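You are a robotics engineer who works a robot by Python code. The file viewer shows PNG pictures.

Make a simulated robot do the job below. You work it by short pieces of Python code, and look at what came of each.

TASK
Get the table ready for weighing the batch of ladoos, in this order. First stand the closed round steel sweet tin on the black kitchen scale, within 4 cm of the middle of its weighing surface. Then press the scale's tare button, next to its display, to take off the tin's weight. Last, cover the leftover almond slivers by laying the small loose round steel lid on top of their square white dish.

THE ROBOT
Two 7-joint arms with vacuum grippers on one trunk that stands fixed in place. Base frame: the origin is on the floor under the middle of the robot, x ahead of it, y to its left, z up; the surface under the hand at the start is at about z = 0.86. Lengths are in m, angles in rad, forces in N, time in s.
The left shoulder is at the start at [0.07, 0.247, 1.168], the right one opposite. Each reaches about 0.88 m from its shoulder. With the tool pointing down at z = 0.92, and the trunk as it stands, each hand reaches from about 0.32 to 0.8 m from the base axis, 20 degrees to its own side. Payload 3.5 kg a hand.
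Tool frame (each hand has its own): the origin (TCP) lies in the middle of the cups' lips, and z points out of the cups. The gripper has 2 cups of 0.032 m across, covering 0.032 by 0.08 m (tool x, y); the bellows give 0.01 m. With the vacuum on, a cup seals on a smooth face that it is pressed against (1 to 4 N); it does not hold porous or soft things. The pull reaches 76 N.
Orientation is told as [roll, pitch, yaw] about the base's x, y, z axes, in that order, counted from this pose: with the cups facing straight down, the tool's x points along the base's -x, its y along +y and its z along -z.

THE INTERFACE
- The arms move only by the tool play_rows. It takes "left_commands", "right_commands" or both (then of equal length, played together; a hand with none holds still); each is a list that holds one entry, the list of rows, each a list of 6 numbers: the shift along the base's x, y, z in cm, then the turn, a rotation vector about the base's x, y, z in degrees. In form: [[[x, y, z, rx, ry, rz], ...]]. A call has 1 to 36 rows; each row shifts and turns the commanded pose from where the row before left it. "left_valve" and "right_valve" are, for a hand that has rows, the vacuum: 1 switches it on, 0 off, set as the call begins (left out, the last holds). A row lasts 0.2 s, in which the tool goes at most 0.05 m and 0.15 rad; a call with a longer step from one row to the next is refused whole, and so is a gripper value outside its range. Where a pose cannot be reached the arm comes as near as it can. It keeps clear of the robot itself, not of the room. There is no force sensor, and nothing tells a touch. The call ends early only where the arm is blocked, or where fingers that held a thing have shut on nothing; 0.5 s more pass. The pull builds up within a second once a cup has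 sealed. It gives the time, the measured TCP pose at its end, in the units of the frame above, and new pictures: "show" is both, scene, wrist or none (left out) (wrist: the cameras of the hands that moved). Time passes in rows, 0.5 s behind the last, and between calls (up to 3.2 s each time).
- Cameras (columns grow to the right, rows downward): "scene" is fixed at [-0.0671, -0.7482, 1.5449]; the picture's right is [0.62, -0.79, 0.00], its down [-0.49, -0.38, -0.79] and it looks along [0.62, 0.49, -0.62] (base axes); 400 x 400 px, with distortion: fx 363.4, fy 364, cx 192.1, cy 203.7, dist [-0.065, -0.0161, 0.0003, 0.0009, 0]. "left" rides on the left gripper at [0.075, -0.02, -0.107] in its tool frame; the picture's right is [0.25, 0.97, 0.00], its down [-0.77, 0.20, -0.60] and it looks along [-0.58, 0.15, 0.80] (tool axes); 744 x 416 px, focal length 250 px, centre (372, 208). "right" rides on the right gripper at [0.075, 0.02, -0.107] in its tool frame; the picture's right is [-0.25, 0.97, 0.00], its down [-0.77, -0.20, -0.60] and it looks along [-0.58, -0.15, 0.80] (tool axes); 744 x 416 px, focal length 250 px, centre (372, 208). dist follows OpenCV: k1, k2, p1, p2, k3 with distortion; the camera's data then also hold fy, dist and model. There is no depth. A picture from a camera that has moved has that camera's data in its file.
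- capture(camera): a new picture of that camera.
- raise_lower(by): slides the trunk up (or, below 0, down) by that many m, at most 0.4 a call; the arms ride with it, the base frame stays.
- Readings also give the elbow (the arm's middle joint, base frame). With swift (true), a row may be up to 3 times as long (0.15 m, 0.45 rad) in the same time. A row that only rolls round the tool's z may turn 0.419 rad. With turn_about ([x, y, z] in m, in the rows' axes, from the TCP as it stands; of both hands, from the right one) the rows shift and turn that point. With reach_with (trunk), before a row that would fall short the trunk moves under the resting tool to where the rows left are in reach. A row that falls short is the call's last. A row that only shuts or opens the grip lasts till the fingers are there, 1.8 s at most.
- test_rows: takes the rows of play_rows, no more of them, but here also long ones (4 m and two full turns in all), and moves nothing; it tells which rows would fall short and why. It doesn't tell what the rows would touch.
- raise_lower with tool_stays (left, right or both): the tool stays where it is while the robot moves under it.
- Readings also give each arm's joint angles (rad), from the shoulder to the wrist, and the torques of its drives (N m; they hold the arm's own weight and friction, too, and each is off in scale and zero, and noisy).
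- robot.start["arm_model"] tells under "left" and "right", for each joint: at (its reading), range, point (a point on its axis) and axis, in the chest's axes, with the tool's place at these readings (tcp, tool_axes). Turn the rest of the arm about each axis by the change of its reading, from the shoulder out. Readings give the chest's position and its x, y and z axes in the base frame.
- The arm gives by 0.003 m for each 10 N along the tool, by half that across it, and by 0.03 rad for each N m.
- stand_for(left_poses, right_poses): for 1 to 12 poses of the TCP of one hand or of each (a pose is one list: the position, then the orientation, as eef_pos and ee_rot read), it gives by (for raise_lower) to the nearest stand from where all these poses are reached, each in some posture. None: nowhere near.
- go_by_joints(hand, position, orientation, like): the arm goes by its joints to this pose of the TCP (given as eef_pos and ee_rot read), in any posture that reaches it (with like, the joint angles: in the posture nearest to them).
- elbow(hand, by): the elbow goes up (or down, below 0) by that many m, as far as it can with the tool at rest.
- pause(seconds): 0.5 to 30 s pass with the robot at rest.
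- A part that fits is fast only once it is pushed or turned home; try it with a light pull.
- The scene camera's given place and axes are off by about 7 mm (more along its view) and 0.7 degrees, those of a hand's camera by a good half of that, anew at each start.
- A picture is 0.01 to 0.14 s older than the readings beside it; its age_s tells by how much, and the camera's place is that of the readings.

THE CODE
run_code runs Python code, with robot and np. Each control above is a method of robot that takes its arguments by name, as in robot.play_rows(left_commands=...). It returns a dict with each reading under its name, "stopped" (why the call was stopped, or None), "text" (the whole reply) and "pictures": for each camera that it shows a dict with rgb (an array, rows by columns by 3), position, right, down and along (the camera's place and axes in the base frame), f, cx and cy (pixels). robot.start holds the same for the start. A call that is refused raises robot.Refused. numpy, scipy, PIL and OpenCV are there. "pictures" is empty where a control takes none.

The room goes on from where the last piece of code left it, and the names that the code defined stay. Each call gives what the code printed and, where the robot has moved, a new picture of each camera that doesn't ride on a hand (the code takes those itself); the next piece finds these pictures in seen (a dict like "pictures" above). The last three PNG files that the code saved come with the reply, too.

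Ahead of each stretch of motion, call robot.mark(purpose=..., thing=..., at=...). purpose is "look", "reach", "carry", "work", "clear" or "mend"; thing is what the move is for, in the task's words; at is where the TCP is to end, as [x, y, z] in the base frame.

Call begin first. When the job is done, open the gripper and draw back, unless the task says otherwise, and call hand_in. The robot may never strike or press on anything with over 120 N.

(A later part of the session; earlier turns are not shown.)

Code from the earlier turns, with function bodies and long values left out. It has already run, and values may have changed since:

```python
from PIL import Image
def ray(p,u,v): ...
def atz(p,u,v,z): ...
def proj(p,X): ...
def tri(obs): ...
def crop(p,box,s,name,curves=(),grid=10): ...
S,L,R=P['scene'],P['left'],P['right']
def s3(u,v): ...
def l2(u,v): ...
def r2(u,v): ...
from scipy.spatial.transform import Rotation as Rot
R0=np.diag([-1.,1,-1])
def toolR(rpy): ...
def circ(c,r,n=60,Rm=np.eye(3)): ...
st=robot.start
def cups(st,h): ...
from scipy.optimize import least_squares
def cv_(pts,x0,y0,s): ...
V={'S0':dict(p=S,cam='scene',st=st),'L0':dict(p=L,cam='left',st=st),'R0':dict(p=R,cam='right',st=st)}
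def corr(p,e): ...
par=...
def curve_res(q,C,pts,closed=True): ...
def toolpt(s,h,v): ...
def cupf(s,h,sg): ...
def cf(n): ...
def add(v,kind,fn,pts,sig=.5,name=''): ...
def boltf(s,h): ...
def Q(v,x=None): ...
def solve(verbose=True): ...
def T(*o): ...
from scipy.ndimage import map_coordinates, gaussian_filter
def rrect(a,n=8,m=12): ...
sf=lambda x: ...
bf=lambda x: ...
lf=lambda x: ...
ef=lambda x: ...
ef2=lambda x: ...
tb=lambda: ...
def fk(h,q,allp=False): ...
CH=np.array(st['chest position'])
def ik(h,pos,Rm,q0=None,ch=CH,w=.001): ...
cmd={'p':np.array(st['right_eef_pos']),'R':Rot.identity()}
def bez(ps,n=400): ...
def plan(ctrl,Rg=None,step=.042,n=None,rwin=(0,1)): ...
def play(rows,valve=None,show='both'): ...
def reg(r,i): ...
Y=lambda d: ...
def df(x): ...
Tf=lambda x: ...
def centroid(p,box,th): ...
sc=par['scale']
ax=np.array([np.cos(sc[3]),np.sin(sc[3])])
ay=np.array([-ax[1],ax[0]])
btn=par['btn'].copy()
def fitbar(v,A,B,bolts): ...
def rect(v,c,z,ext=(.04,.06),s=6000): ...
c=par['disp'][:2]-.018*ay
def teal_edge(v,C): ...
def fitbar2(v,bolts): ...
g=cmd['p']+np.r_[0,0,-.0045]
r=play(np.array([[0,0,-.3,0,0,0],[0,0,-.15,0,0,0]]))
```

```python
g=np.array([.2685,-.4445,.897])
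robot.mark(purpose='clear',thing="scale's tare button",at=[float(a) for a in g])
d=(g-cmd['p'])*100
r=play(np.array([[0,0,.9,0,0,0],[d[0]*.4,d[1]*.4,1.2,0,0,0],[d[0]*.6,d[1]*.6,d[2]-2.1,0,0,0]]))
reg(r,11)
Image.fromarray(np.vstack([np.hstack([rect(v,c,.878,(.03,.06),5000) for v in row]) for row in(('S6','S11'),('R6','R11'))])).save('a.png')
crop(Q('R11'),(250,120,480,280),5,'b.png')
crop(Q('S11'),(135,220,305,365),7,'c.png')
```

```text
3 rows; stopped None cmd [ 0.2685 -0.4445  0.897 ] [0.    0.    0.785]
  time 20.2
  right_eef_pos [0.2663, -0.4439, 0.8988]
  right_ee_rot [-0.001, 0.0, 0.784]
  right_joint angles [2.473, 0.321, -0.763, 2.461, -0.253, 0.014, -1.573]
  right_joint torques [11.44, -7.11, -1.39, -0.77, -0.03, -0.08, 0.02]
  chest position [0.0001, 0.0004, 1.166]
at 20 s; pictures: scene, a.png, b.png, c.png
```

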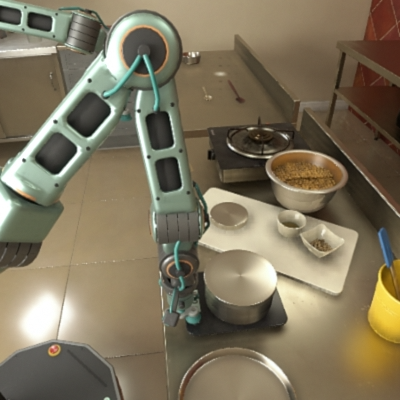

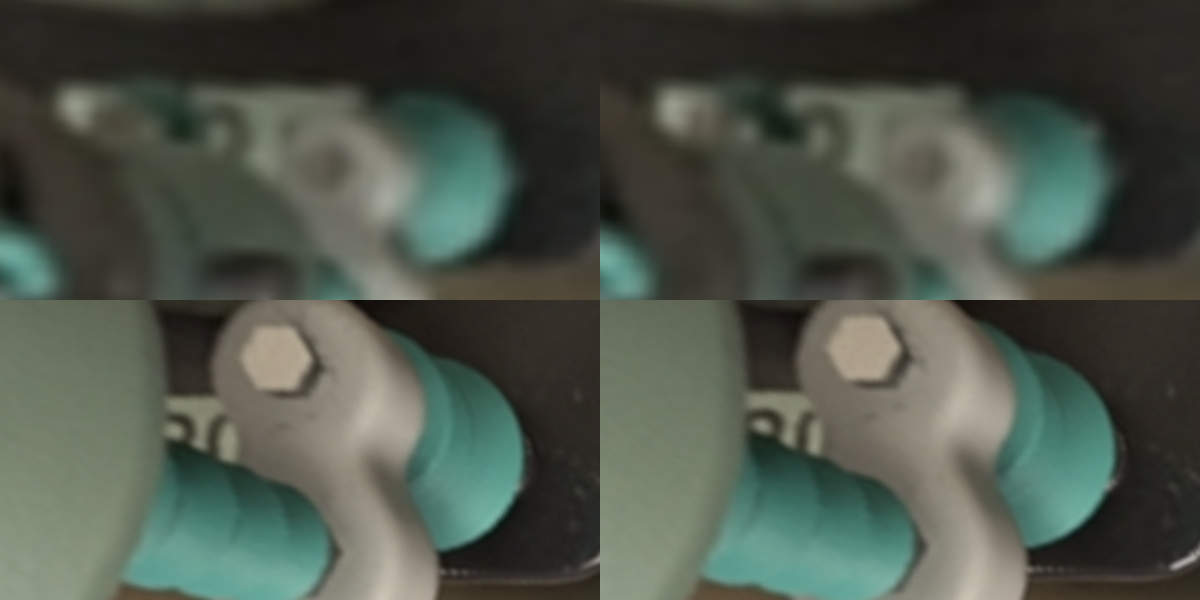

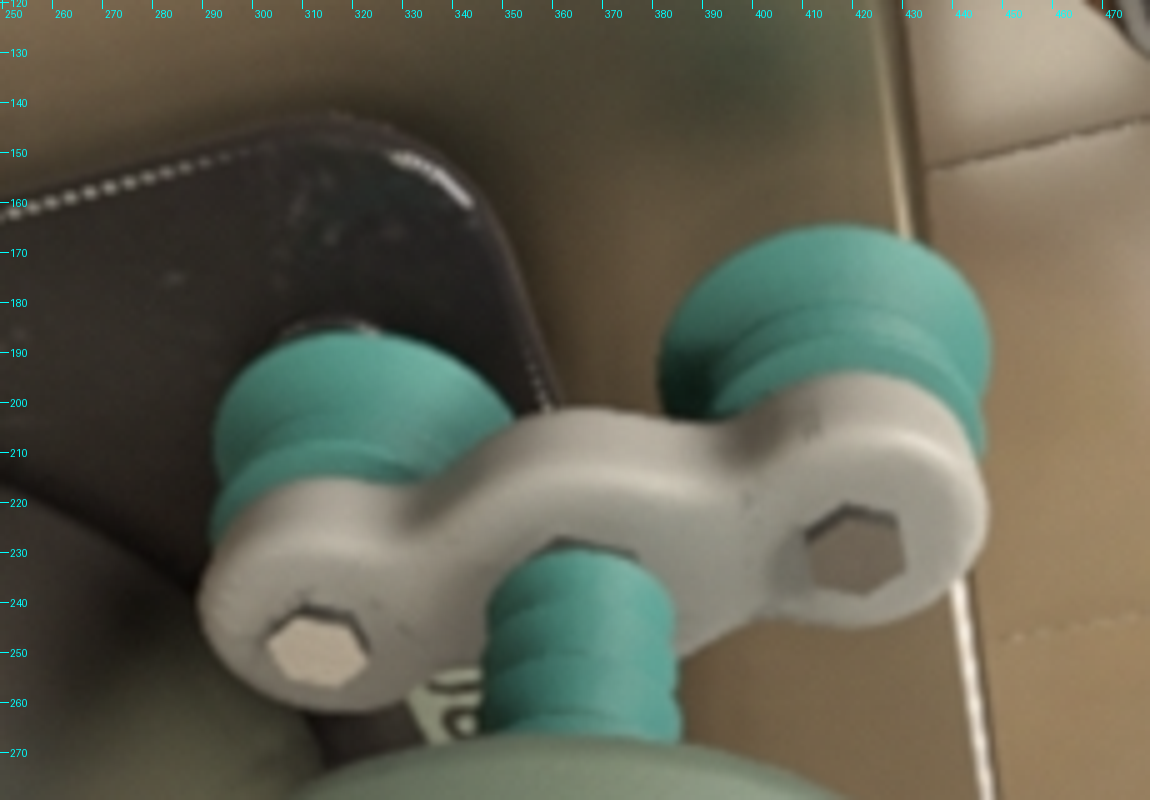

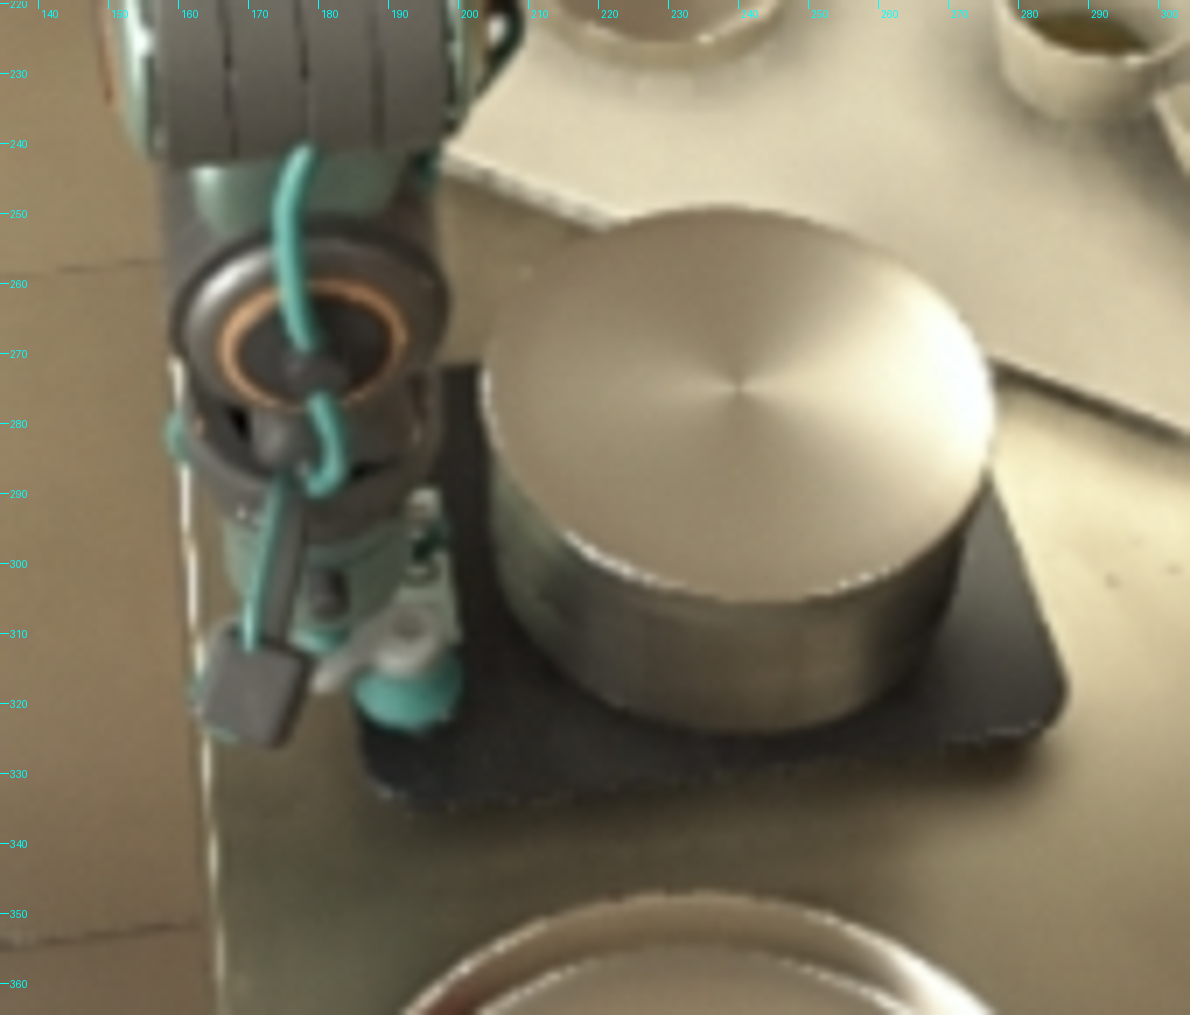

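```python
r=robot.pause(seconds=1.0); reg(r,12); print(r['right_eef_pos'],r['right_joint angles'],r['right_joint torques'])
Image.fromarray(np.vstack([np.hstack([rect(v,c,.878,(.03,.06),5000) for v in row]) for row in(('S11','S12'),('R11','R12'))])).save('a.png')
def jac(q,fn):
    q=np.array(q);return np.stack([(fn(q+np.eye(7)[i]*1e-5)-fn(q-np.eye(7)[i]*1e-5))/2e-5 for i in range(7)],-1)
def heights(q):
    t,Rm,a=fk('right',q,True); return np.array([a[3,2],a[4,2],a[5,2],t[2]])
free=[V[k]['st'] for k in('R0','R1','R6','R11','R12')]
A=np.vstack([jac(s['right_joint angles'],heights).T for s in free]); b=np.concatenate([s['right_joint torques'] for s in free])
W=1/np.array([.3,.3,.2,.2,.05,.05,.05]); Wf=np.tile(W,len(free))
m=np.linalg.lstsq(A*Wf[:,None],b*Wf,rcond=1e-3)[0]; print(m,(b-A@m).reshape(-1,7).round(2))
def force(s,off=(0,-.02,0)):
    q=s['right_joint angles']; res=np.array(s['right_joint torques'])-jac(q,heights).T@m
    J=jac(q,lambda q:(lambda t,Rm:t+Rm@np.array(off))(*fk('right',q)))
    return np.linalg.lstsq(-J.T*W[:,None],res*W,rcond=None)[0]
for k in range(13):
    s=V[f'R{k}']['st'];F=force(s,(0,-.02,0) if k>5 else (0,0,0)); print(k,'F ax,ay,z',np.round([F[:2]@ax,F[:2]@ay,F[2]],1),s['right_eef_pos'],(fk('right',s['right_joint angles'])[0]+CH).round(4))
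```

```text
[0.2662, -0.4438, 0.8988] [2.473, 0.321, -0.763, 2.461, -0.253, 0.012, -1.571] [11.21, -6.23, -1.39, -0.78, -0.04, 0.02, -0.03]
[ 29.20857184  10.77140153  32.49703655 -18.87687931] [[-0.1   0.2   0.12 -0.28 -0.03  0.02 -0.02]
 [ 0.02  0.37 -0.12  0.02 -0.14  0.05  0.01]
 [ 0.06 -0.45  0.26  0.17 -0.04 -0.04  0.03]
 [ 0.09 -0.28  0.15 -0.13 -0.03 -0.07  0.02]
 [-0.14  0.6   0.15 -0.14 -0.04  0.02 -0.03]]
0 F ax,ay,z [-0.1 -0.2 -0.1] [0.4337, -0.4628, 1.1749] [ 0.4332 -0.4626  1.175 ]
1 F ax,ay,z [ 0.4  0.1 -0.2] [0.7122, -0.0866, 0.9724] [ 0.7113 -0.0871  0.9724]
2 F ax,ay,z [-0.5  0.2 88.6] [0.711, -0.0876, 0.933] [ 0.7121 -0.0867  0.9317]
3 F ax,ay,z [ 0.   0.4 72.8] [0.7052, -0.0954, 0.9868] [ 0.7032 -0.0955  0.9865]
4 F ax,ay,z [ 0.1  0.2 73.5] [0.4032, -0.5025, 0.9718] [ 0.4017 -0.502   0.9714]
5 F ax,ay,z [ 0.9 -0.8 75.4] [0.4003, -0.4989, 0.953] [ 0.3987 -0.4986  0.9516]
6 F ax,ay,z [ 0.3 -0.2 -1. ] [0.269, -0.4435, 0.8958] [ 0.2681 -0.4429  0.8963]
7 F ax,ay,z [-0.5 -0.2  3.7] [0.2671, -0.4425, 0.8779] [ 0.2658 -0.4432  0.8775]
8 F ax,ay,z [-1.4 -0.3  5.6] [0.273, -0.4511, 0.8761] [ 0.2712 -0.4498  0.8761]
9 F ax,ay,z [-1.4 -0.2  1.5] [0.2741, -0.4512, 0.873] [ 0.2733 -0.4512  0.8737]
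10 F ax,ay,z [-2.5 -0.1  5.4] [0.2738, -0.4502, 0.8703] [ 0.2728 -0.4507  0.8689]
11 F ax,ay,z [ 0.3 -0.1 -0.8] [0.2663, -0.4439, 0.8988] [ 0.2667 -0.4436  0.8984]
12 F ax,ay,z [-0.4 -0.2  2.2] [0.2662, -0.4438, 0.8988] [ 0.2664 -0.4434  0.8984]
at 21 s; pictures: scene, a.png
```

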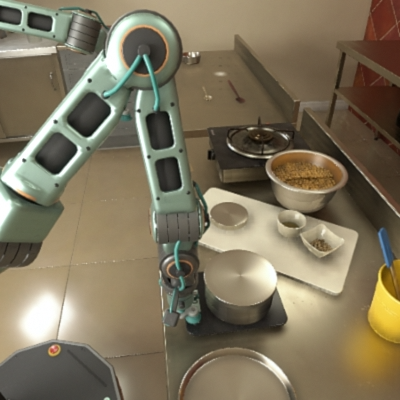

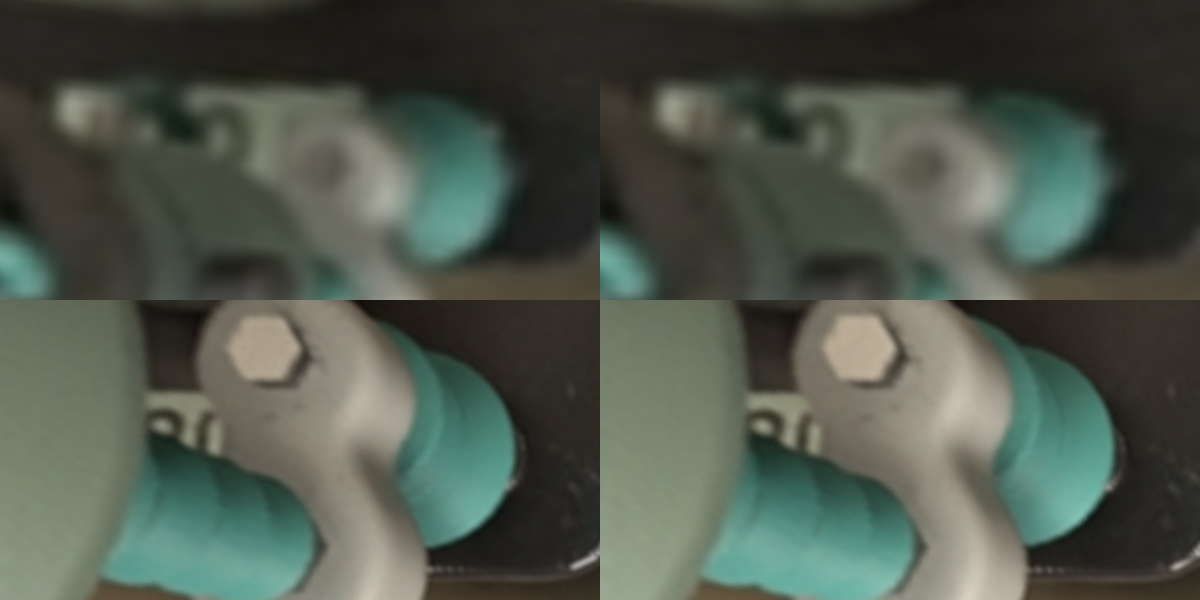

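```python
def cyl(r,z0,z1,c=(0,0)): return np.vstack([circ([c[0],c[1],-z],r,24) for z in np.linspace(z0,z1,8)])
def box(x,y,z): return np.array([[a,b,-c_] for a in np.linspace(*x,4) for b in np.linspace(*y,4) for c_ in np.linspace(*z,5)])
G={'cups':np.vstack([cyl(.016,0,.026,(0,s*.024)) for s in(-1,1)]),'body':cyl(.029,.047,.1),'flange':cyl(.042,.1,.16),'hose':box((-.018,0),(-.038,-.02),(.047,.078)),'box':box((-.051,-.025),(-.02,.02),(.072,.115)),'cam':box((.055,.1),(0,.04),(.09,.14))}
tc=atz(Q('S11'),*cv_([(738,388)],135,220,7)[0],.9525);print('tin',tc,np.linalg.norm(tc[:2]-sc[:2]))
def presspose(yaw,psi,phi):
    Rt=Y(yaw).as_matrix()@R0; n_t=np.array([np.sin(np.radians(psi)),-np.cos(np.radians(psi)),0]); n=Rt@n_t
    Rg=Rot.from_rotvec(np.cross([0,0,1],n)*np.radians(phi))*Y(yaw)
    rim=np.array([0,-.024,0])+.0155*n_t
    return Rg,rim
def clear(p_,Rg):
    out={}
    for k,g in G.items():
        X=p_+g@(Rg.as_matrix()@R0).T
        dr=np.linalg.norm(X[:,:2]-tc[:2],axis=1)-.078; dz=X[:,2]-.953
        out[k]=round(float((np.hypot(np.maximum(dr,0),np.maximum(dz,0))+np.minimum(np.maximum(dr,dz),0)).min()),3)
    return out
for yaw in(45,35,25):
  for phi in(22,28,34):
    Rg,rim=presspose(yaw,15,phi); p_=btn[:3]-Rg.as_matrix()@R0@rim-[0,0,.008]
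    print(yaw,phi,p_.round(3),clear(p_,Rg))
Rg,rim=presspose(42,15,28); p_=btn[:3]-Rg.as_matrix()@R0@rim
print(ik('right',p_,Rg.as_matrix()@R0,r['right_joint angles']))
print(robot.test_rows(right_commands=[plan([p_+[0,0,.012]],Rg).tolist()])['text'])
# bar pose in the tool frame only (camera from the tool frame of the first picture)
def fitbar3(v,bolts):
    q=dict(Q('R0'));q['rgb']=V[v]['p']['rgb'];V['tmp']=dict(p=dict(R,rgb=q['rgb']),cam='right',st=st)
    A,B=[teal_edge('tmp',C) for C in cups(st,'right')]
    print(v,fitbar('tmp',A,B,bolts)); del V['tmp']
for v,b_ in(('R6',[(319,657),(857,553)]),('R7',[(322,671),(862,536)]),('R8',[(316,672),(862,565)]),('R9',[(313,693),(867,580)]),('R10',[(307,748),(879,601)])): fitbar3(v,cv_(b_,250,120,5))
```

```text
tin [ 0.39848725 -0.50031681  0.9525    ] 0.01548056121883464
45 22 [ 0.267 -0.438  0.888] {'cups': 0.024, 'body': 0.016, 'flange': 0.014, 'hose': 0.004, 'box': 0.013, 'cam': 0.077}
45 28 [ 0.268 -0.439  0.891] {'cups': 0.022, 'body': 0.009, 'flange': 0.008, 'hose': -0.001, 'box': 0.006, 'cam': 0.073}
45 34 [ 0.269 -0.441  0.895] {'cups': 0.02, 'body': 0.003, 'flange': 0.002, 'hose': -0.006, 'box': -0.002, 'cam': 0.068}
35 22 [ 0.272 -0.434  0.888] {'cups': 0.023, 'body': 0.016, 'flange': 0.014, 'hose': 0.005, 'box': 0.006, 'cam': 0.083}
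35 28 [ 0.273 -0.436  0.891] {'cups': 0.021, 'body': 0.011, 'flange': 0.009, 'hose': 0.001, 'box': -0.001, 'cam': 0.08}
35 34 [ 0.273 -0.438  0.895] {'cups': 0.02, 'body': 0.006, 'flange': 0.004, 'hose': -0.002, 'box': -0.003, 'cam': 0.077}
25 22 [ 0.278 -0.432  0.888] {'cups': 0.022, 'body': 0.016, 'flange': 0.016, 'hose': 0.007, 'box': -0.001, 'cam': 0.088}
25 28 [ 0.278 -0.433  0.891] {'cups': 0.021, 'body': 0.012, 'flange': 0.013, 'hose': 0.005, 'box': -0.002, 'cam': 0.086}
25 34 [ 0.278 -0.435  0.895] {'cups': 0.02, 'body': 0.009, 'flange': 0.008, 'hose': 0.003, 'box': -0.003, 'cam': 0.084}
(array([ 2.4457666 ,  0.49300854, -0.7619704 ,  2.17280036, -0.33291489, -0.622449  , -1.51234752]), np.float64(2.832443173861215e-06), np.float64(1.1723227706133011e-05))
every row is in reach
R6 (array([ 0.0003,  0.0002,  0.    , -0.0031,  0.0185]), np.float64(0.837126244165187))
R7 (array([ 0.0004, -0.0011, -0.0001,  0.0736,  0.0199]), np.float64(0.48643777844470953))
R8 (array([ 0.0004,  0.0002, -0.0015,  0.0045,  0.0251]), np.float64(0.382086153799901))
R9 (array([ 0.0003,  0.    , -0.0037,  0.0151,  0.0221]), np.float64(0.4225991722099773))
R10 (array([ 0.0011, -0.0012, -0.0081,  0.0833,  0.0514]), np.float64(0.6393889502924606))
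at 21 s; pictures: scene
```

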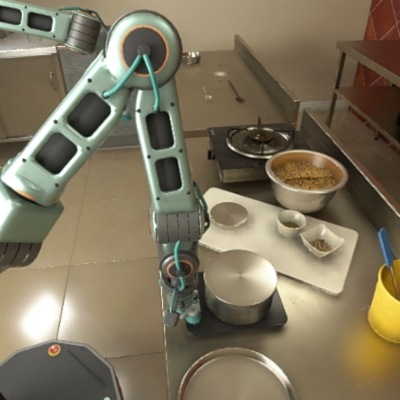

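```python
def presspose(yaw,psi,phi,cup=-1):
    Rt=Y(yaw).as_matrix()@R0; n_t=np.array([np.sin(np.radians(psi)),cup*np.cos(np.radians(psi)),0]); n=Rt@n_t
    Rg=Rot.from_rotvec(np.cross([0,0,1],n)*np.radians(phi))*Y(yaw)
    return Rg,np.array([0,cup*.024,0])+.0155*n_t
res=[]
for cup in(-1,1):
  for yaw in range(-45,76,10):
    for psi in(-20,-10,0,10,20,30):
      for phi in(35,40,45,50):
        Rg,rim=presspose(yaw,psi,phi,cup); M=Rg.as_matrix()@R0
        p_=btn[:3]-M@rim-[0,0,.003]
        cl=min(min(clear(p_,Rg).values()),min(v for k,v in clear(p_+M@[0,0,.008],Rg).items() if k!='cups'))
        v=M@(np.array([0,0,-.018])-rim); mu=np.hypot(*v[:2])/v[2]
        if cl>=.010 and mu<.62: res.append((np.degrees((Rg*cmd['R'].inv()).magnitude()),cup,yaw,psi,phi,cl,mu,p_,Rg))
res.sort(key=lambda a:a[0])
for cup in(-1,1):
  for a in [a for a in res if a[1]==cup][:10]:
    q,e1,e2=ik('right',a[7],a[8].as_matrix()@R0,r['right_joint angles'])
    print(np.round(a[:7],3),a[7].round(3),q.round(2),round(e1,3),robot.test_rows(right_commands=[plan([a[7]+[0,0,.012]],a[8]).tolist()])['text'][:60])
```

```text
[ 73.72   -1.    -15.     30.     45.      0.011   0.46 ] [ 0.3   -0.439  0.904] [ 2.76  0.88 -1.11  2.28 -0.72 -0.29 -0.94] 0.0 every row is in reach
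[ 76.58   -1.    -15.     30.     50.      0.016   0.389] [ 0.298 -0.441  0.906] [ 2.77  0.93 -1.16  2.25 -0.8  -0.35 -0.96] 0.0 every row is in reach
[ 79.337  -1.    -25.     30.     40.      0.012   0.544] [ 0.306 -0.44   0.901] [ 2.75  0.83 -1.08  2.36 -0.69 -0.1  -0.82] 0.0 every row is in reach
[ 81.635  -1.    -25.     20.     45.      0.01    0.413] [ 0.303 -0.441  0.905] [ 2.77  0.88 -1.11  2.27 -0.71 -0.3  -0.76] 0.0 every row is in reach
[ 81.635  -1.    -25.     30.     45.      0.015   0.46 ] [ 0.304 -0.441  0.904] [ 2.77  0.89 -1.14  2.34 -0.77 -0.15 -0.87] 0.0 every row is in reach
[ 84.127  -1.    -25.     20.     50.      0.014   0.331] [ 0.302 -0.443  0.907] [ 2.79  0.93 -1.15  2.24 -0.79 -0.36 -0.77] 0.0 every row is in reach
[ 84.127  -1.    -25.     30.     50.      0.016   0.389] [ 0.302 -0.443  0.906] [ 2.77  0.94 -1.2   2.31 -0.86 -0.2  -0.91] 0.0 every row is in reach
[ 87.916  -1.    -35.     20.     40.      0.011   0.507] [ 0.309 -0.442  0.903] [ 2.76  0.83 -1.08  2.35 -0.68 -0.1  -0.63] 0.0 every row is in reach
[ 87.916  -1.    -35.     30.     40.      0.013   0.544] [ 0.31  -0.443  0.901] [ 2.74  0.84 -1.09  2.41 -0.72  0.05 -0.73] 0.0 every row is in reach
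[ 89.899  -1.    -35.     20.     45.      0.015   0.413] [ 0.307 -0.444  0.905] [ 2.78  0.88 -1.14  2.33 -0.76 -0.15 -0.68] 0.0 every row is in reach
[55.982  1.     5.    20.    40.     0.011  0.507] [ 0.295 -0.496  0.903] [ 2.07 -0.   -0.64  2.5  -0.02  0.78 -0.31] 0.021 right hand would fall short: row 4, 5, 6, 7, 8 (row 4: joint
[55.982  1.     5.    30.    40.     0.011  0.544] [ 0.296 -0.496  0.901] [ 2.22  0.29 -0.6   2.5  -0.02  0.9  -0.58] 0.027 right hand would fall short: row 4, 5, 6, 7, 8 (row 4: joint
[59.508  1.     5.    10.    45.     0.011  0.384] [ 0.293 -0.494  0.906] [ 1.88 -0.33 -0.73  2.5  -0.01  0.65  0.01] 0.017 right hand would fall short: row 4, 5, 6, 7, 8, 9 (row 4: jo
[59.508  1.     5.    20.    45.     0.012  0.413] [ 0.294 -0.494  0.905] [ 1.89 -0.21 -0.71  2.5  -0.01  0.83 -0.04] 0.028 right hand would fall short: row 4, 5, 6, 7, 8, 9, 10 (row 4
[59.508  1.     5.    30.    45.     0.013  0.46 ] [ 0.295 -0.494  0.904] [ 2.03  0.11 -0.62  2.5  -0.01  1.02 -0.32] 0.035 right hand would fall short: row 4, 5, 6, 7, 8, 9, 10 (row 4
[63.217  1.     5.    10.    50.     0.012  0.291] [ 0.293 -0.491  0.908] [ 1.82 -0.39 -0.65  2.5   0.19  0.64  0.25] 0.02 right hand would fall short: row 4, 5, 6, 7, 8, 9, 10 (row 4
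[63.217  1.     5.    20.    50.     0.014  0.331] [ 0.293 -0.492  0.907] [ 1.7  -0.39 -0.76  2.5   0.1   0.85  0.31] 0.033 right hand would fall short: row 4, 5, 6, 7, 8, 9, 10 (row 4
[63.217  1.    -5.    30.    40.     0.013  0.544] [ 0.291 -0.496  0.901] [ 2.07  0.01 -0.64  2.5  -0.02  0.79 -0.14] 0.023 right hand would fall short: row 4, 5, 6, 7, 8, 9, 10 (row 4
[63.217  1.     5.    30.    50.     0.015  0.389] [ 0.294 -0.492  0.906] [ 1.64 -0.3  -0.82  2.5  -0.02  1.11  0.26] 0.041 right hand would fall short: row 4, 5, 6, 7, 8, 9, 10 (row 4
[66.284  1.    -5.    20.    45.     0.013  0.413] [ 0.289 -0.494  0.905] [ 1.86 -0.32 -0.73  2.5  -0.01  0.66  0.19] 0.019 right hand would fall short: row 4, 5, 6, 7, 8, 9, 10 (row 4
at 21 s; pictures: scene
```

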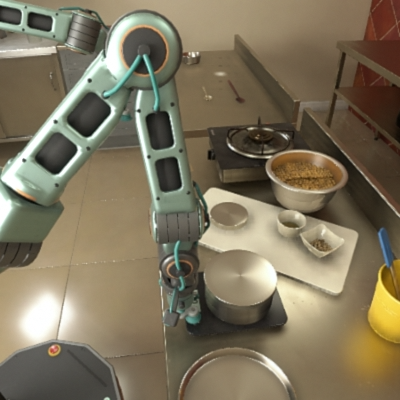

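```python
Rg,rim=presspose(-27,18,48,-1); M=Rg.as_matrix()@R0
pc=btn[:3]-M@rim
hov=pc+[0,0,.012]
rows=plan([cmd['p']+[.002,.006,.03],hov+[-.012,.006,.012],hov],Rg)
p_=cmd['p'].copy();Rr=cmd['R']; ok=True
for a in rows:
    p_=p_+a[:3]/100;Rr=Rot.from_rotvec(np.radians(a[3:]))*Rr
    cl=min(clear(p_,Rr).values()); lo=(p_+G['cups']@(Rr.as_matrix()@R0).T)[:,2].min()
    print(p_.round(3),cl,lo.round(3)); ok&=cl>.012 and lo>.89
print(clear(pc-[0,0,.008],Rg))
assert ok
robot.mark(purpose='mend',thing="scale's tare button",at=[float(a) for a in hov])
r=play(rows); reg(r,13)
rimw=lambda s:toolpt(s,'right',rim)
print('rim',rimw(r),'btn',btn)
drop=np.linspace(rimw(r),np.r_[rimw(r)[:2],btn[2]],6)
crop(Q('R13'),(0,0,744,416),2,'a.png',[drop],grid=50)
crop(Q('R13'),(220,100,480,290),5,'b.png',[drop,circ(btn[:3],btn[3],20)])
crop(Q('S13'),(135,220,305,385),7,'c.png',[drop])
```

```text
[ 0.269 -0.444  0.898] 0.021 0.897
[ 0.269 -0.444  0.9  ] 0.021 0.898
[ 0.269 -0.443  0.903] 0.021 0.9
[ 0.27  -0.442  0.907] 0.021 0.902
[ 0.272 -0.441  0.912] 0.022 0.904
[ 0.274 -0.441  0.916] 0.024 0.906
[ 0.277 -0.44   0.92 ] 0.025 0.907
[ 0.28  -0.439  0.924] 0.027 0.907
[ 0.285 -0.439  0.926] 0.025 0.907
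[ 0.289 -0.439  0.927] 0.023 0.906
[ 0.294 -0.44   0.927] 0.02 0.903
[ 0.299 -0.441  0.925] 0.018 0.899
[ 0.301 -0.442  0.923] 0.017 0.895
[ 0.303 -0.442  0.922] 0.016 0.893
[ 0.303 -0.443  0.922] 0.016 0.893
{'cups': 0.016, 'body': 0.02, 'flange': 0.045, 'hose': 0.033, 'box': 0.016, 'cam': 0.113}
15 rows; stopped None cmd [ 0.303  -0.4426  0.9215] [ 0.813 -0.232 -0.571]
  time 24.6
  right_eef_pos [0.3023, -0.4431, 0.9208]
  right_ee_rot [0.809, -0.23, -0.567]
  right_joint angles [2.653, 0.817, -1.145, 2.265, -0.922, -0.34, -0.695]
  right_joint torques [6.28, -13.2, 0.17, -0.25, -1.29, -0.24, 0.0]
  chest position [0.0003, 0.0007, 1.1658]
rim [ 0.28939476 -0.4665835   0.8924131 ] btn [ 0.29015015 -0.46592802  0.88104242  0.0087927 ]
at 25 s; pictures: scene, a.png, b.png, c.png
```

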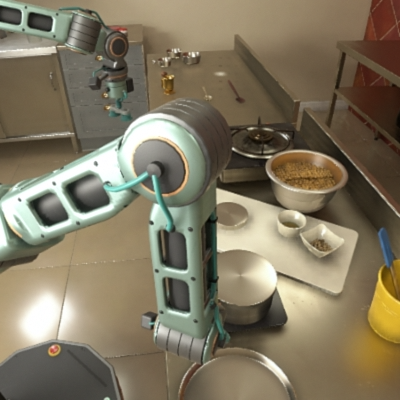

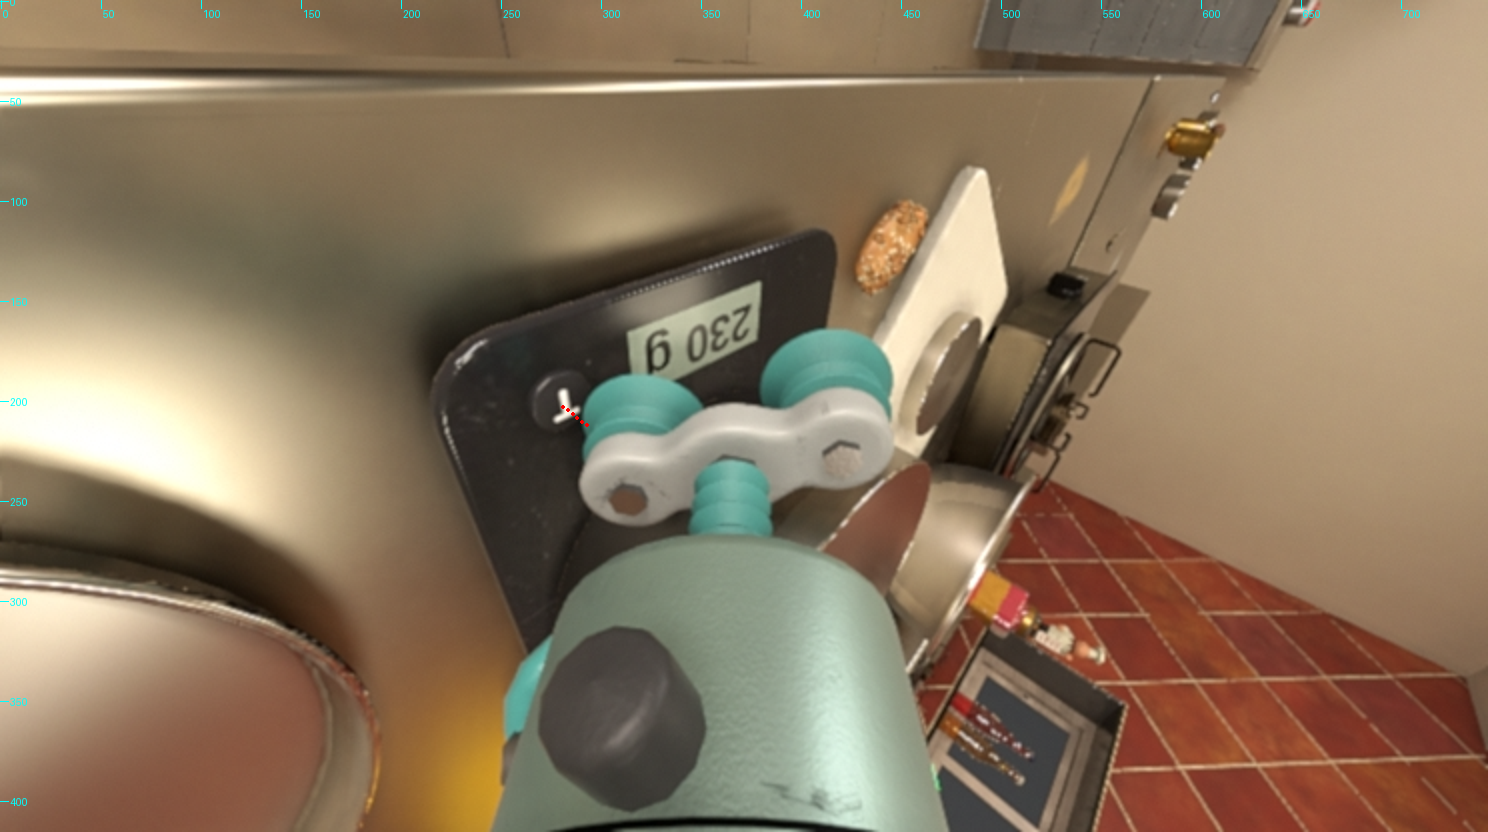

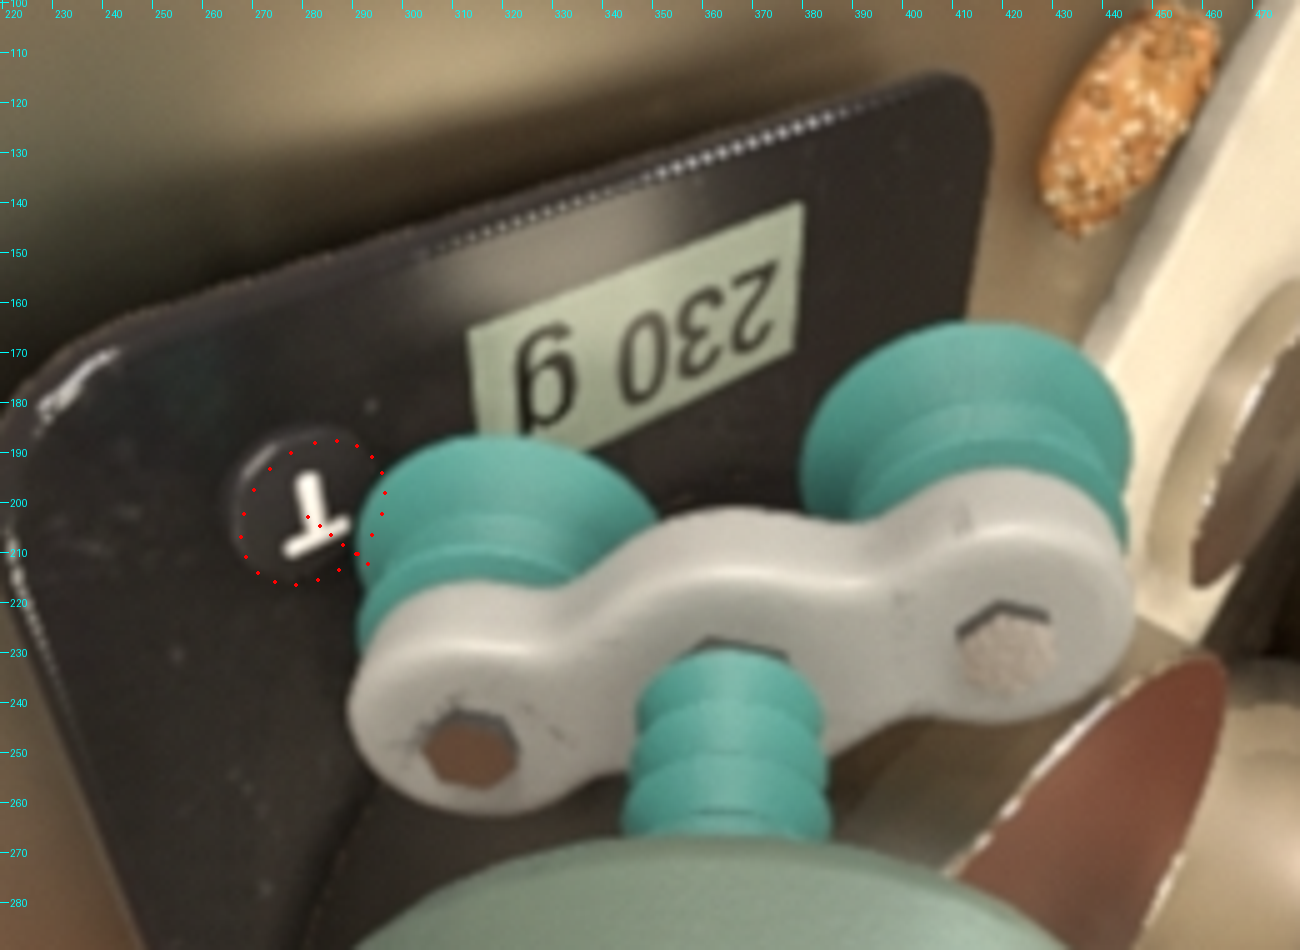

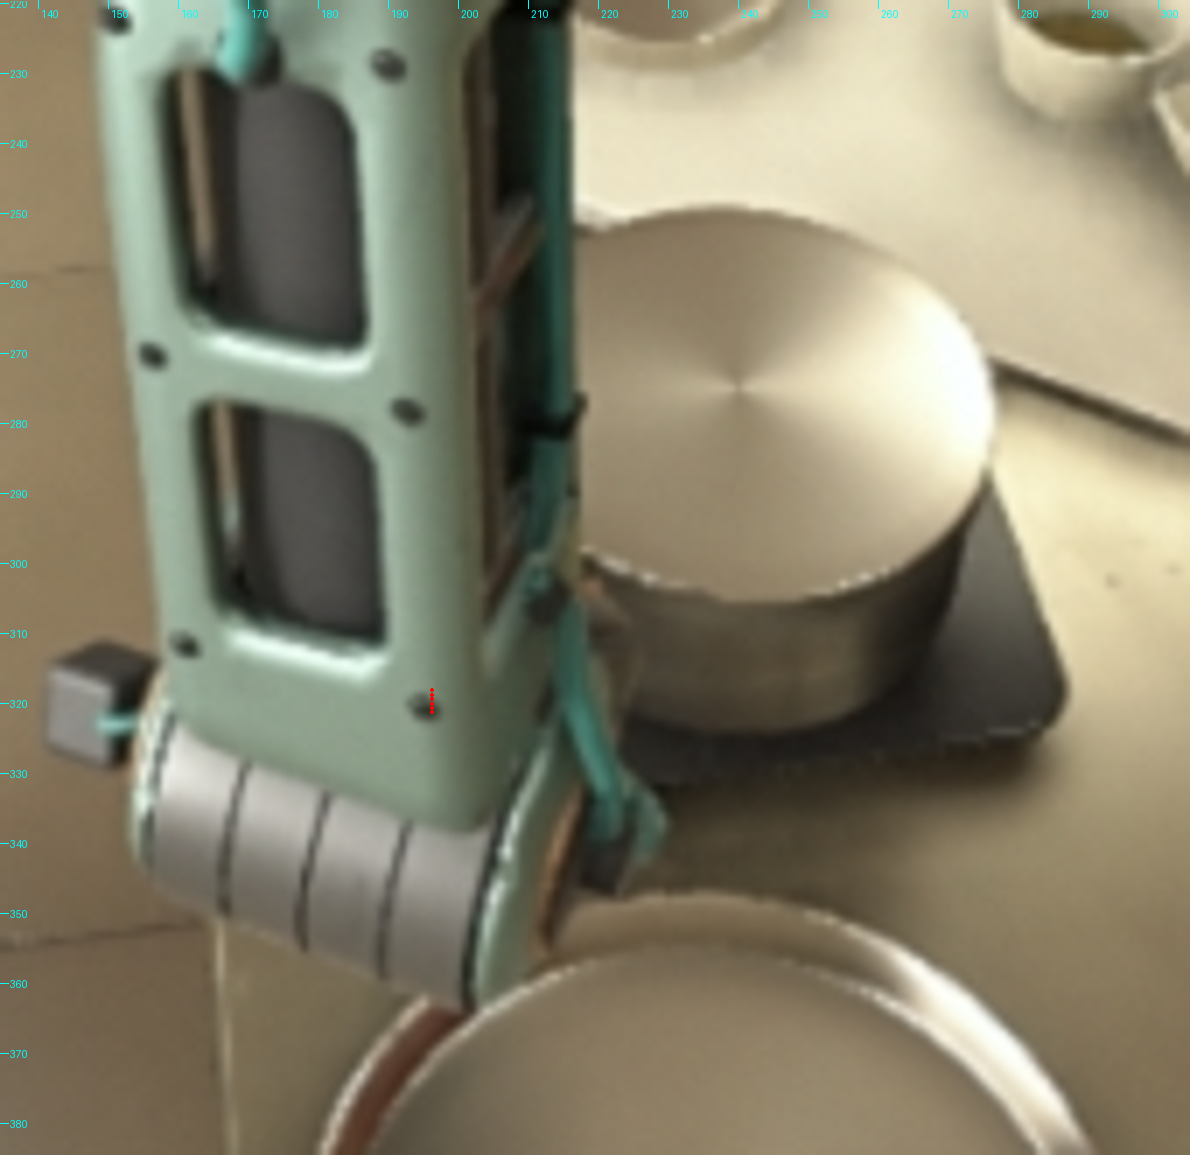

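```python
g=pc-[0,0,.006]
robot.mark(purpose='work',thing="scale's tare button",at=[float(a) for a in g])
d=(g-cmd['p'])*100
r=play(np.array([[*(d*k),0,0,0] for k in(.45,.35,.2)])); reg(r,14)
print(force(r,rim),rimw(r))
crop(Q('R14'),(220,100,480,290),5,'b.png')
```

```text
3 rows; stopped None cmd [ 0.303  -0.4426  0.9035] [ 0.813 -0.232 -0.571]
  time 25.4
  right_eef_pos [0.3029, -0.4416, 0.9041]
  right_ee_rot [0.81, -0.231, -0.566]
  right_joint angles [2.621, 0.864, -1.103, 2.246, -0.901, -0.314, -0.716]
  right_joint torques [5.36, -13.01, -0.68, -0.36, -0.58, 0.24, 0.03]
  chest position [-0.0004, 0.0014, 1.1659]
[-3.52483397 -4.6208461  -6.35040096] [ 0.29006241 -0.46509122  0.87568883]
at 25 s; pictures: scene, b.png
```

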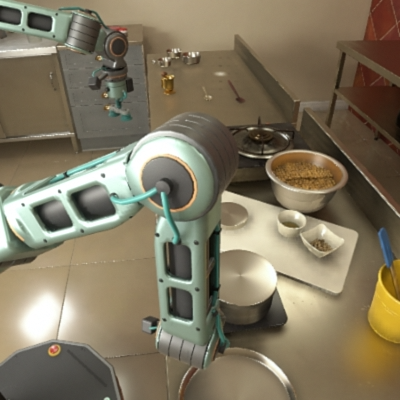

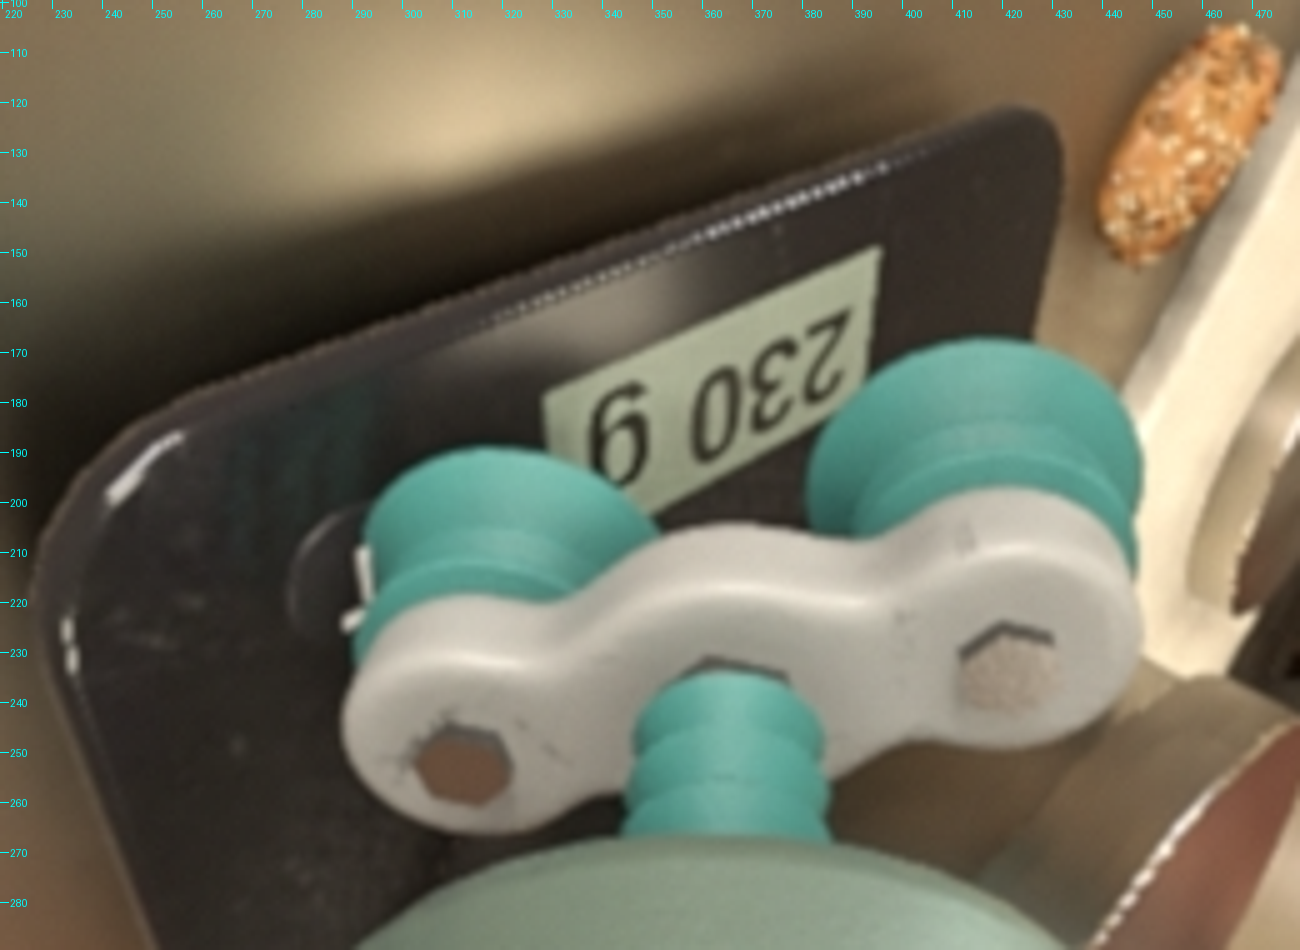

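```python
s13=V['R13']['st']
def dforce(s):
    q=s['right_joint angles'];q0=s13['right_joint angles']
    res=np.array(s['right_joint torques'])-s13['right_joint torques']-(jac(q,heights)-jac(q0,heights)).T@m
    J=jac(q,lambda q:(lambda t,Rm:t+Rm@rim)(*fk('right',q)))
    return np.linalg.lstsq(-J.T*W[:,None],res*W,rcond=None)[0]
print(dforce(r))
Image.fromarray(np.hstack([rect(v,btn[:2],.878,(.03,.03),11000) for v in ('R13','R14')])).point(lambda x:255*(x/255)**.6).save('a.png')
for v,sp,dc,tt in(('R13',(177,654),(468,331),(289,550)),('R14',(239,745),(542,396),(347,625))):
    print(v,[atz(Q(v),*cv_([a],220,100,5)[0],.878)[:2].round(4) for a in(sp,dc,tt)],ray(Q(v),*cv_([tt],220,100,5)[0])[1])
```

```text
[0.45575915 1.5820937  3.37693343]
R13 [array([ 0.2863, -0.4865]), array([ 0.2983, -0.4397]), array([ 0.2922, -0.4715])] [ 0.6533343  -0.18438704 -0.73427223]
R14 [array([ 0.287 , -0.4865]), array([ 0.2988, -0.4401]), array([ 0.2913, -0.4712])] [ 0.69637381 -0.2120466  -0.68563821]
at 25 s; pictures: a.png
```

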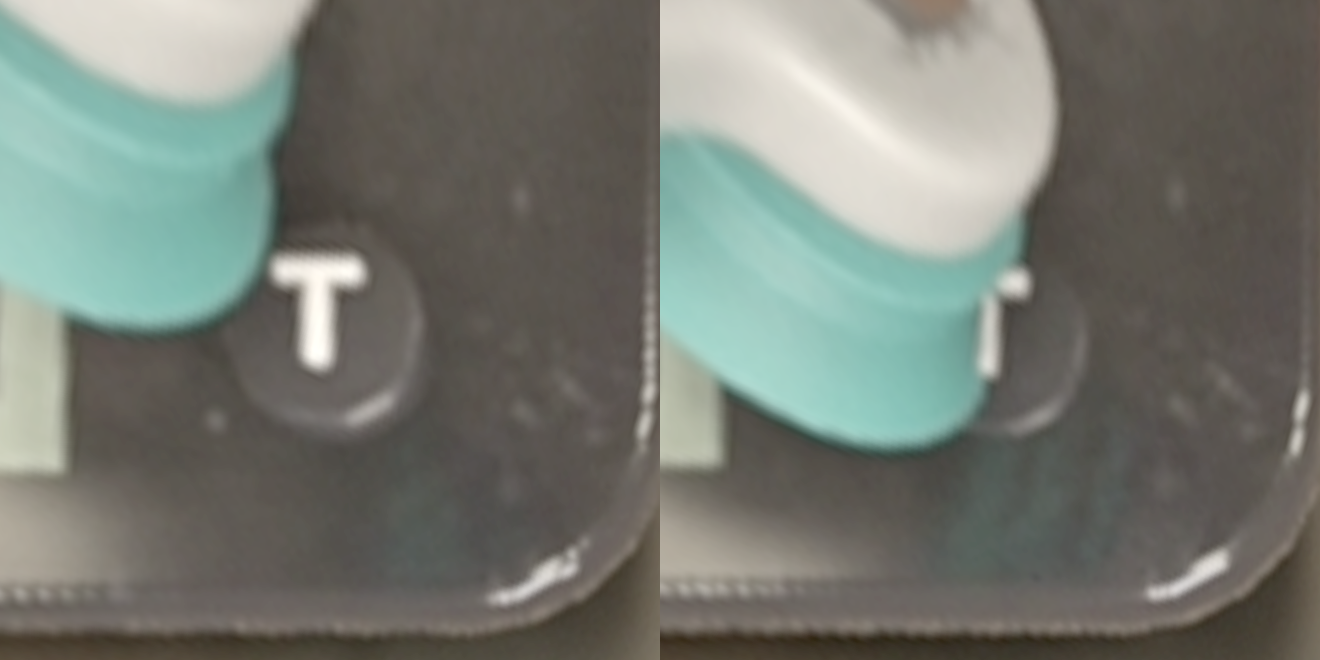

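```python
g=cmd['p']-[0,0,.002]
robot.mark(purpose='work',thing="scale's tare button",at=[float(a) for a in g])
r=play(np.array([[0,0,-.2,0,0,0]])); reg(r,15)
print(dforce(r))
Image.fromarray(np.hstack([rect(v,btn[:2],.878,(.03,.03),11000) for v in ('R14','R15')])).point(lambda x:255*(x/255)**.6).save('a.png')
crop(Q('R15'),(220,100,480,290),5,'b.png')
```

```text
1 rows; stopped None cmd [ 0.303  -0.4426  0.9015] [ 0.813 -0.232 -0.571]
  time 25.9
  right_eef_pos [0.3035, -0.4407, 0.903]
  right_ee_rot [0.808, -0.231, -0.566]
  right_joint angles [2.618, 0.866, -1.101, 2.246, -0.899, -0.311, -0.719]
  right_joint torques [4.38, -12.04, -0.87, -1.08, 0.06, 0.32, 0.04]
  chest position [-0.0012, 0.0005, 1.1669]
[0.47470771 1.54202965 7.40343412]
at 26 s; pictures: scene, a.png, b.png
```

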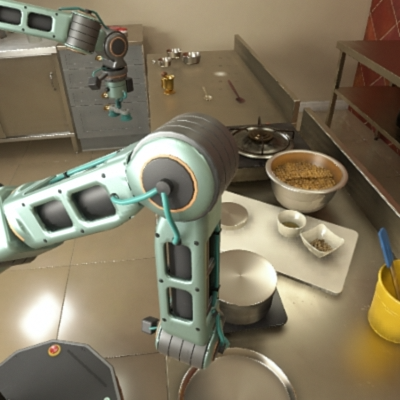

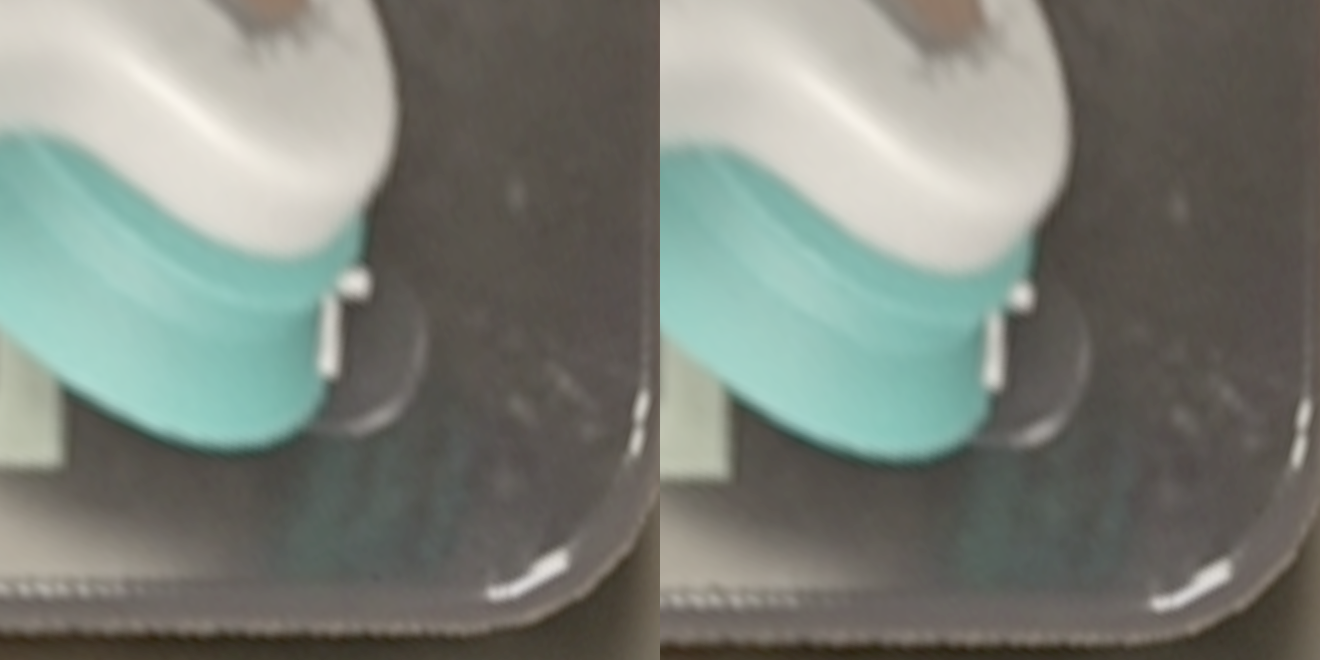

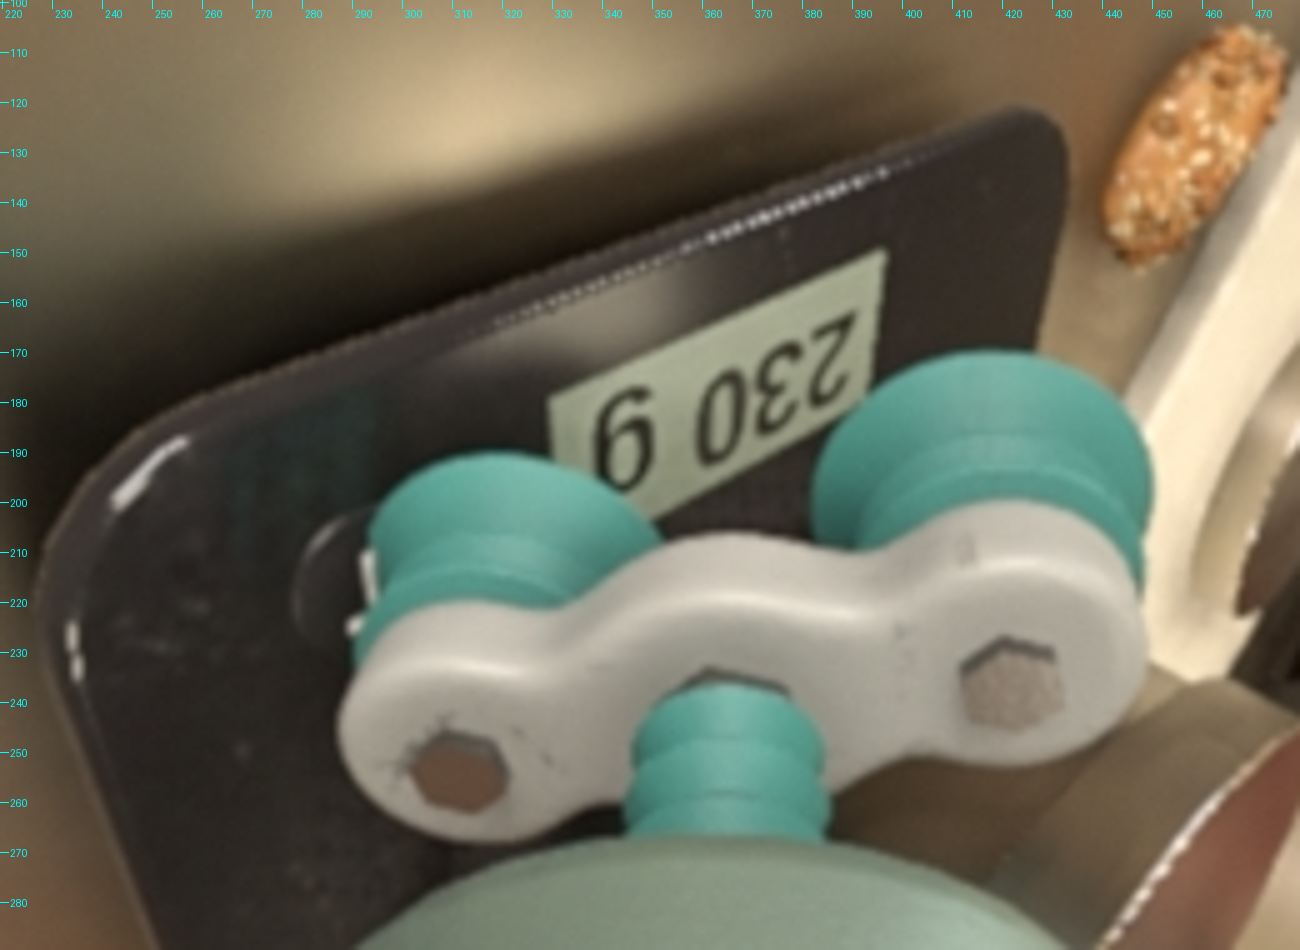

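```python
g=cmd['p']+[0,0,.022]
robot.mark(purpose='clear',thing="scale's tare button",at=[float(a) for a in g])
r=play(np.array([[0,0,.9,0,0,0],[0,0,.8,0,0,0],[0,0,.5,0,0,0]])); reg(r,16)
crop(Q('R16'),(220,100,480,290),5,'b.png')
```

```text
3 rows; stopped None cmd [ 0.303  -0.4426  0.9235] [ 0.813 -0.232 -0.571]
  time 26.8
  right_eef_pos [0.3037, -0.4428, 0.9239]
  right_ee_rot [0.806, -0.23, -0.566]
  right_joint angles [2.655, 0.81, -1.145, 2.265, -0.923, -0.342, -0.689]
  right_joint torques [6.78, -13.01, 0.23, -0.55, -1.39, -0.3, 0.02]
  chest position [0.0003, -0.0002, 1.1676]
at 27 s; pictures: scene, b.png
```

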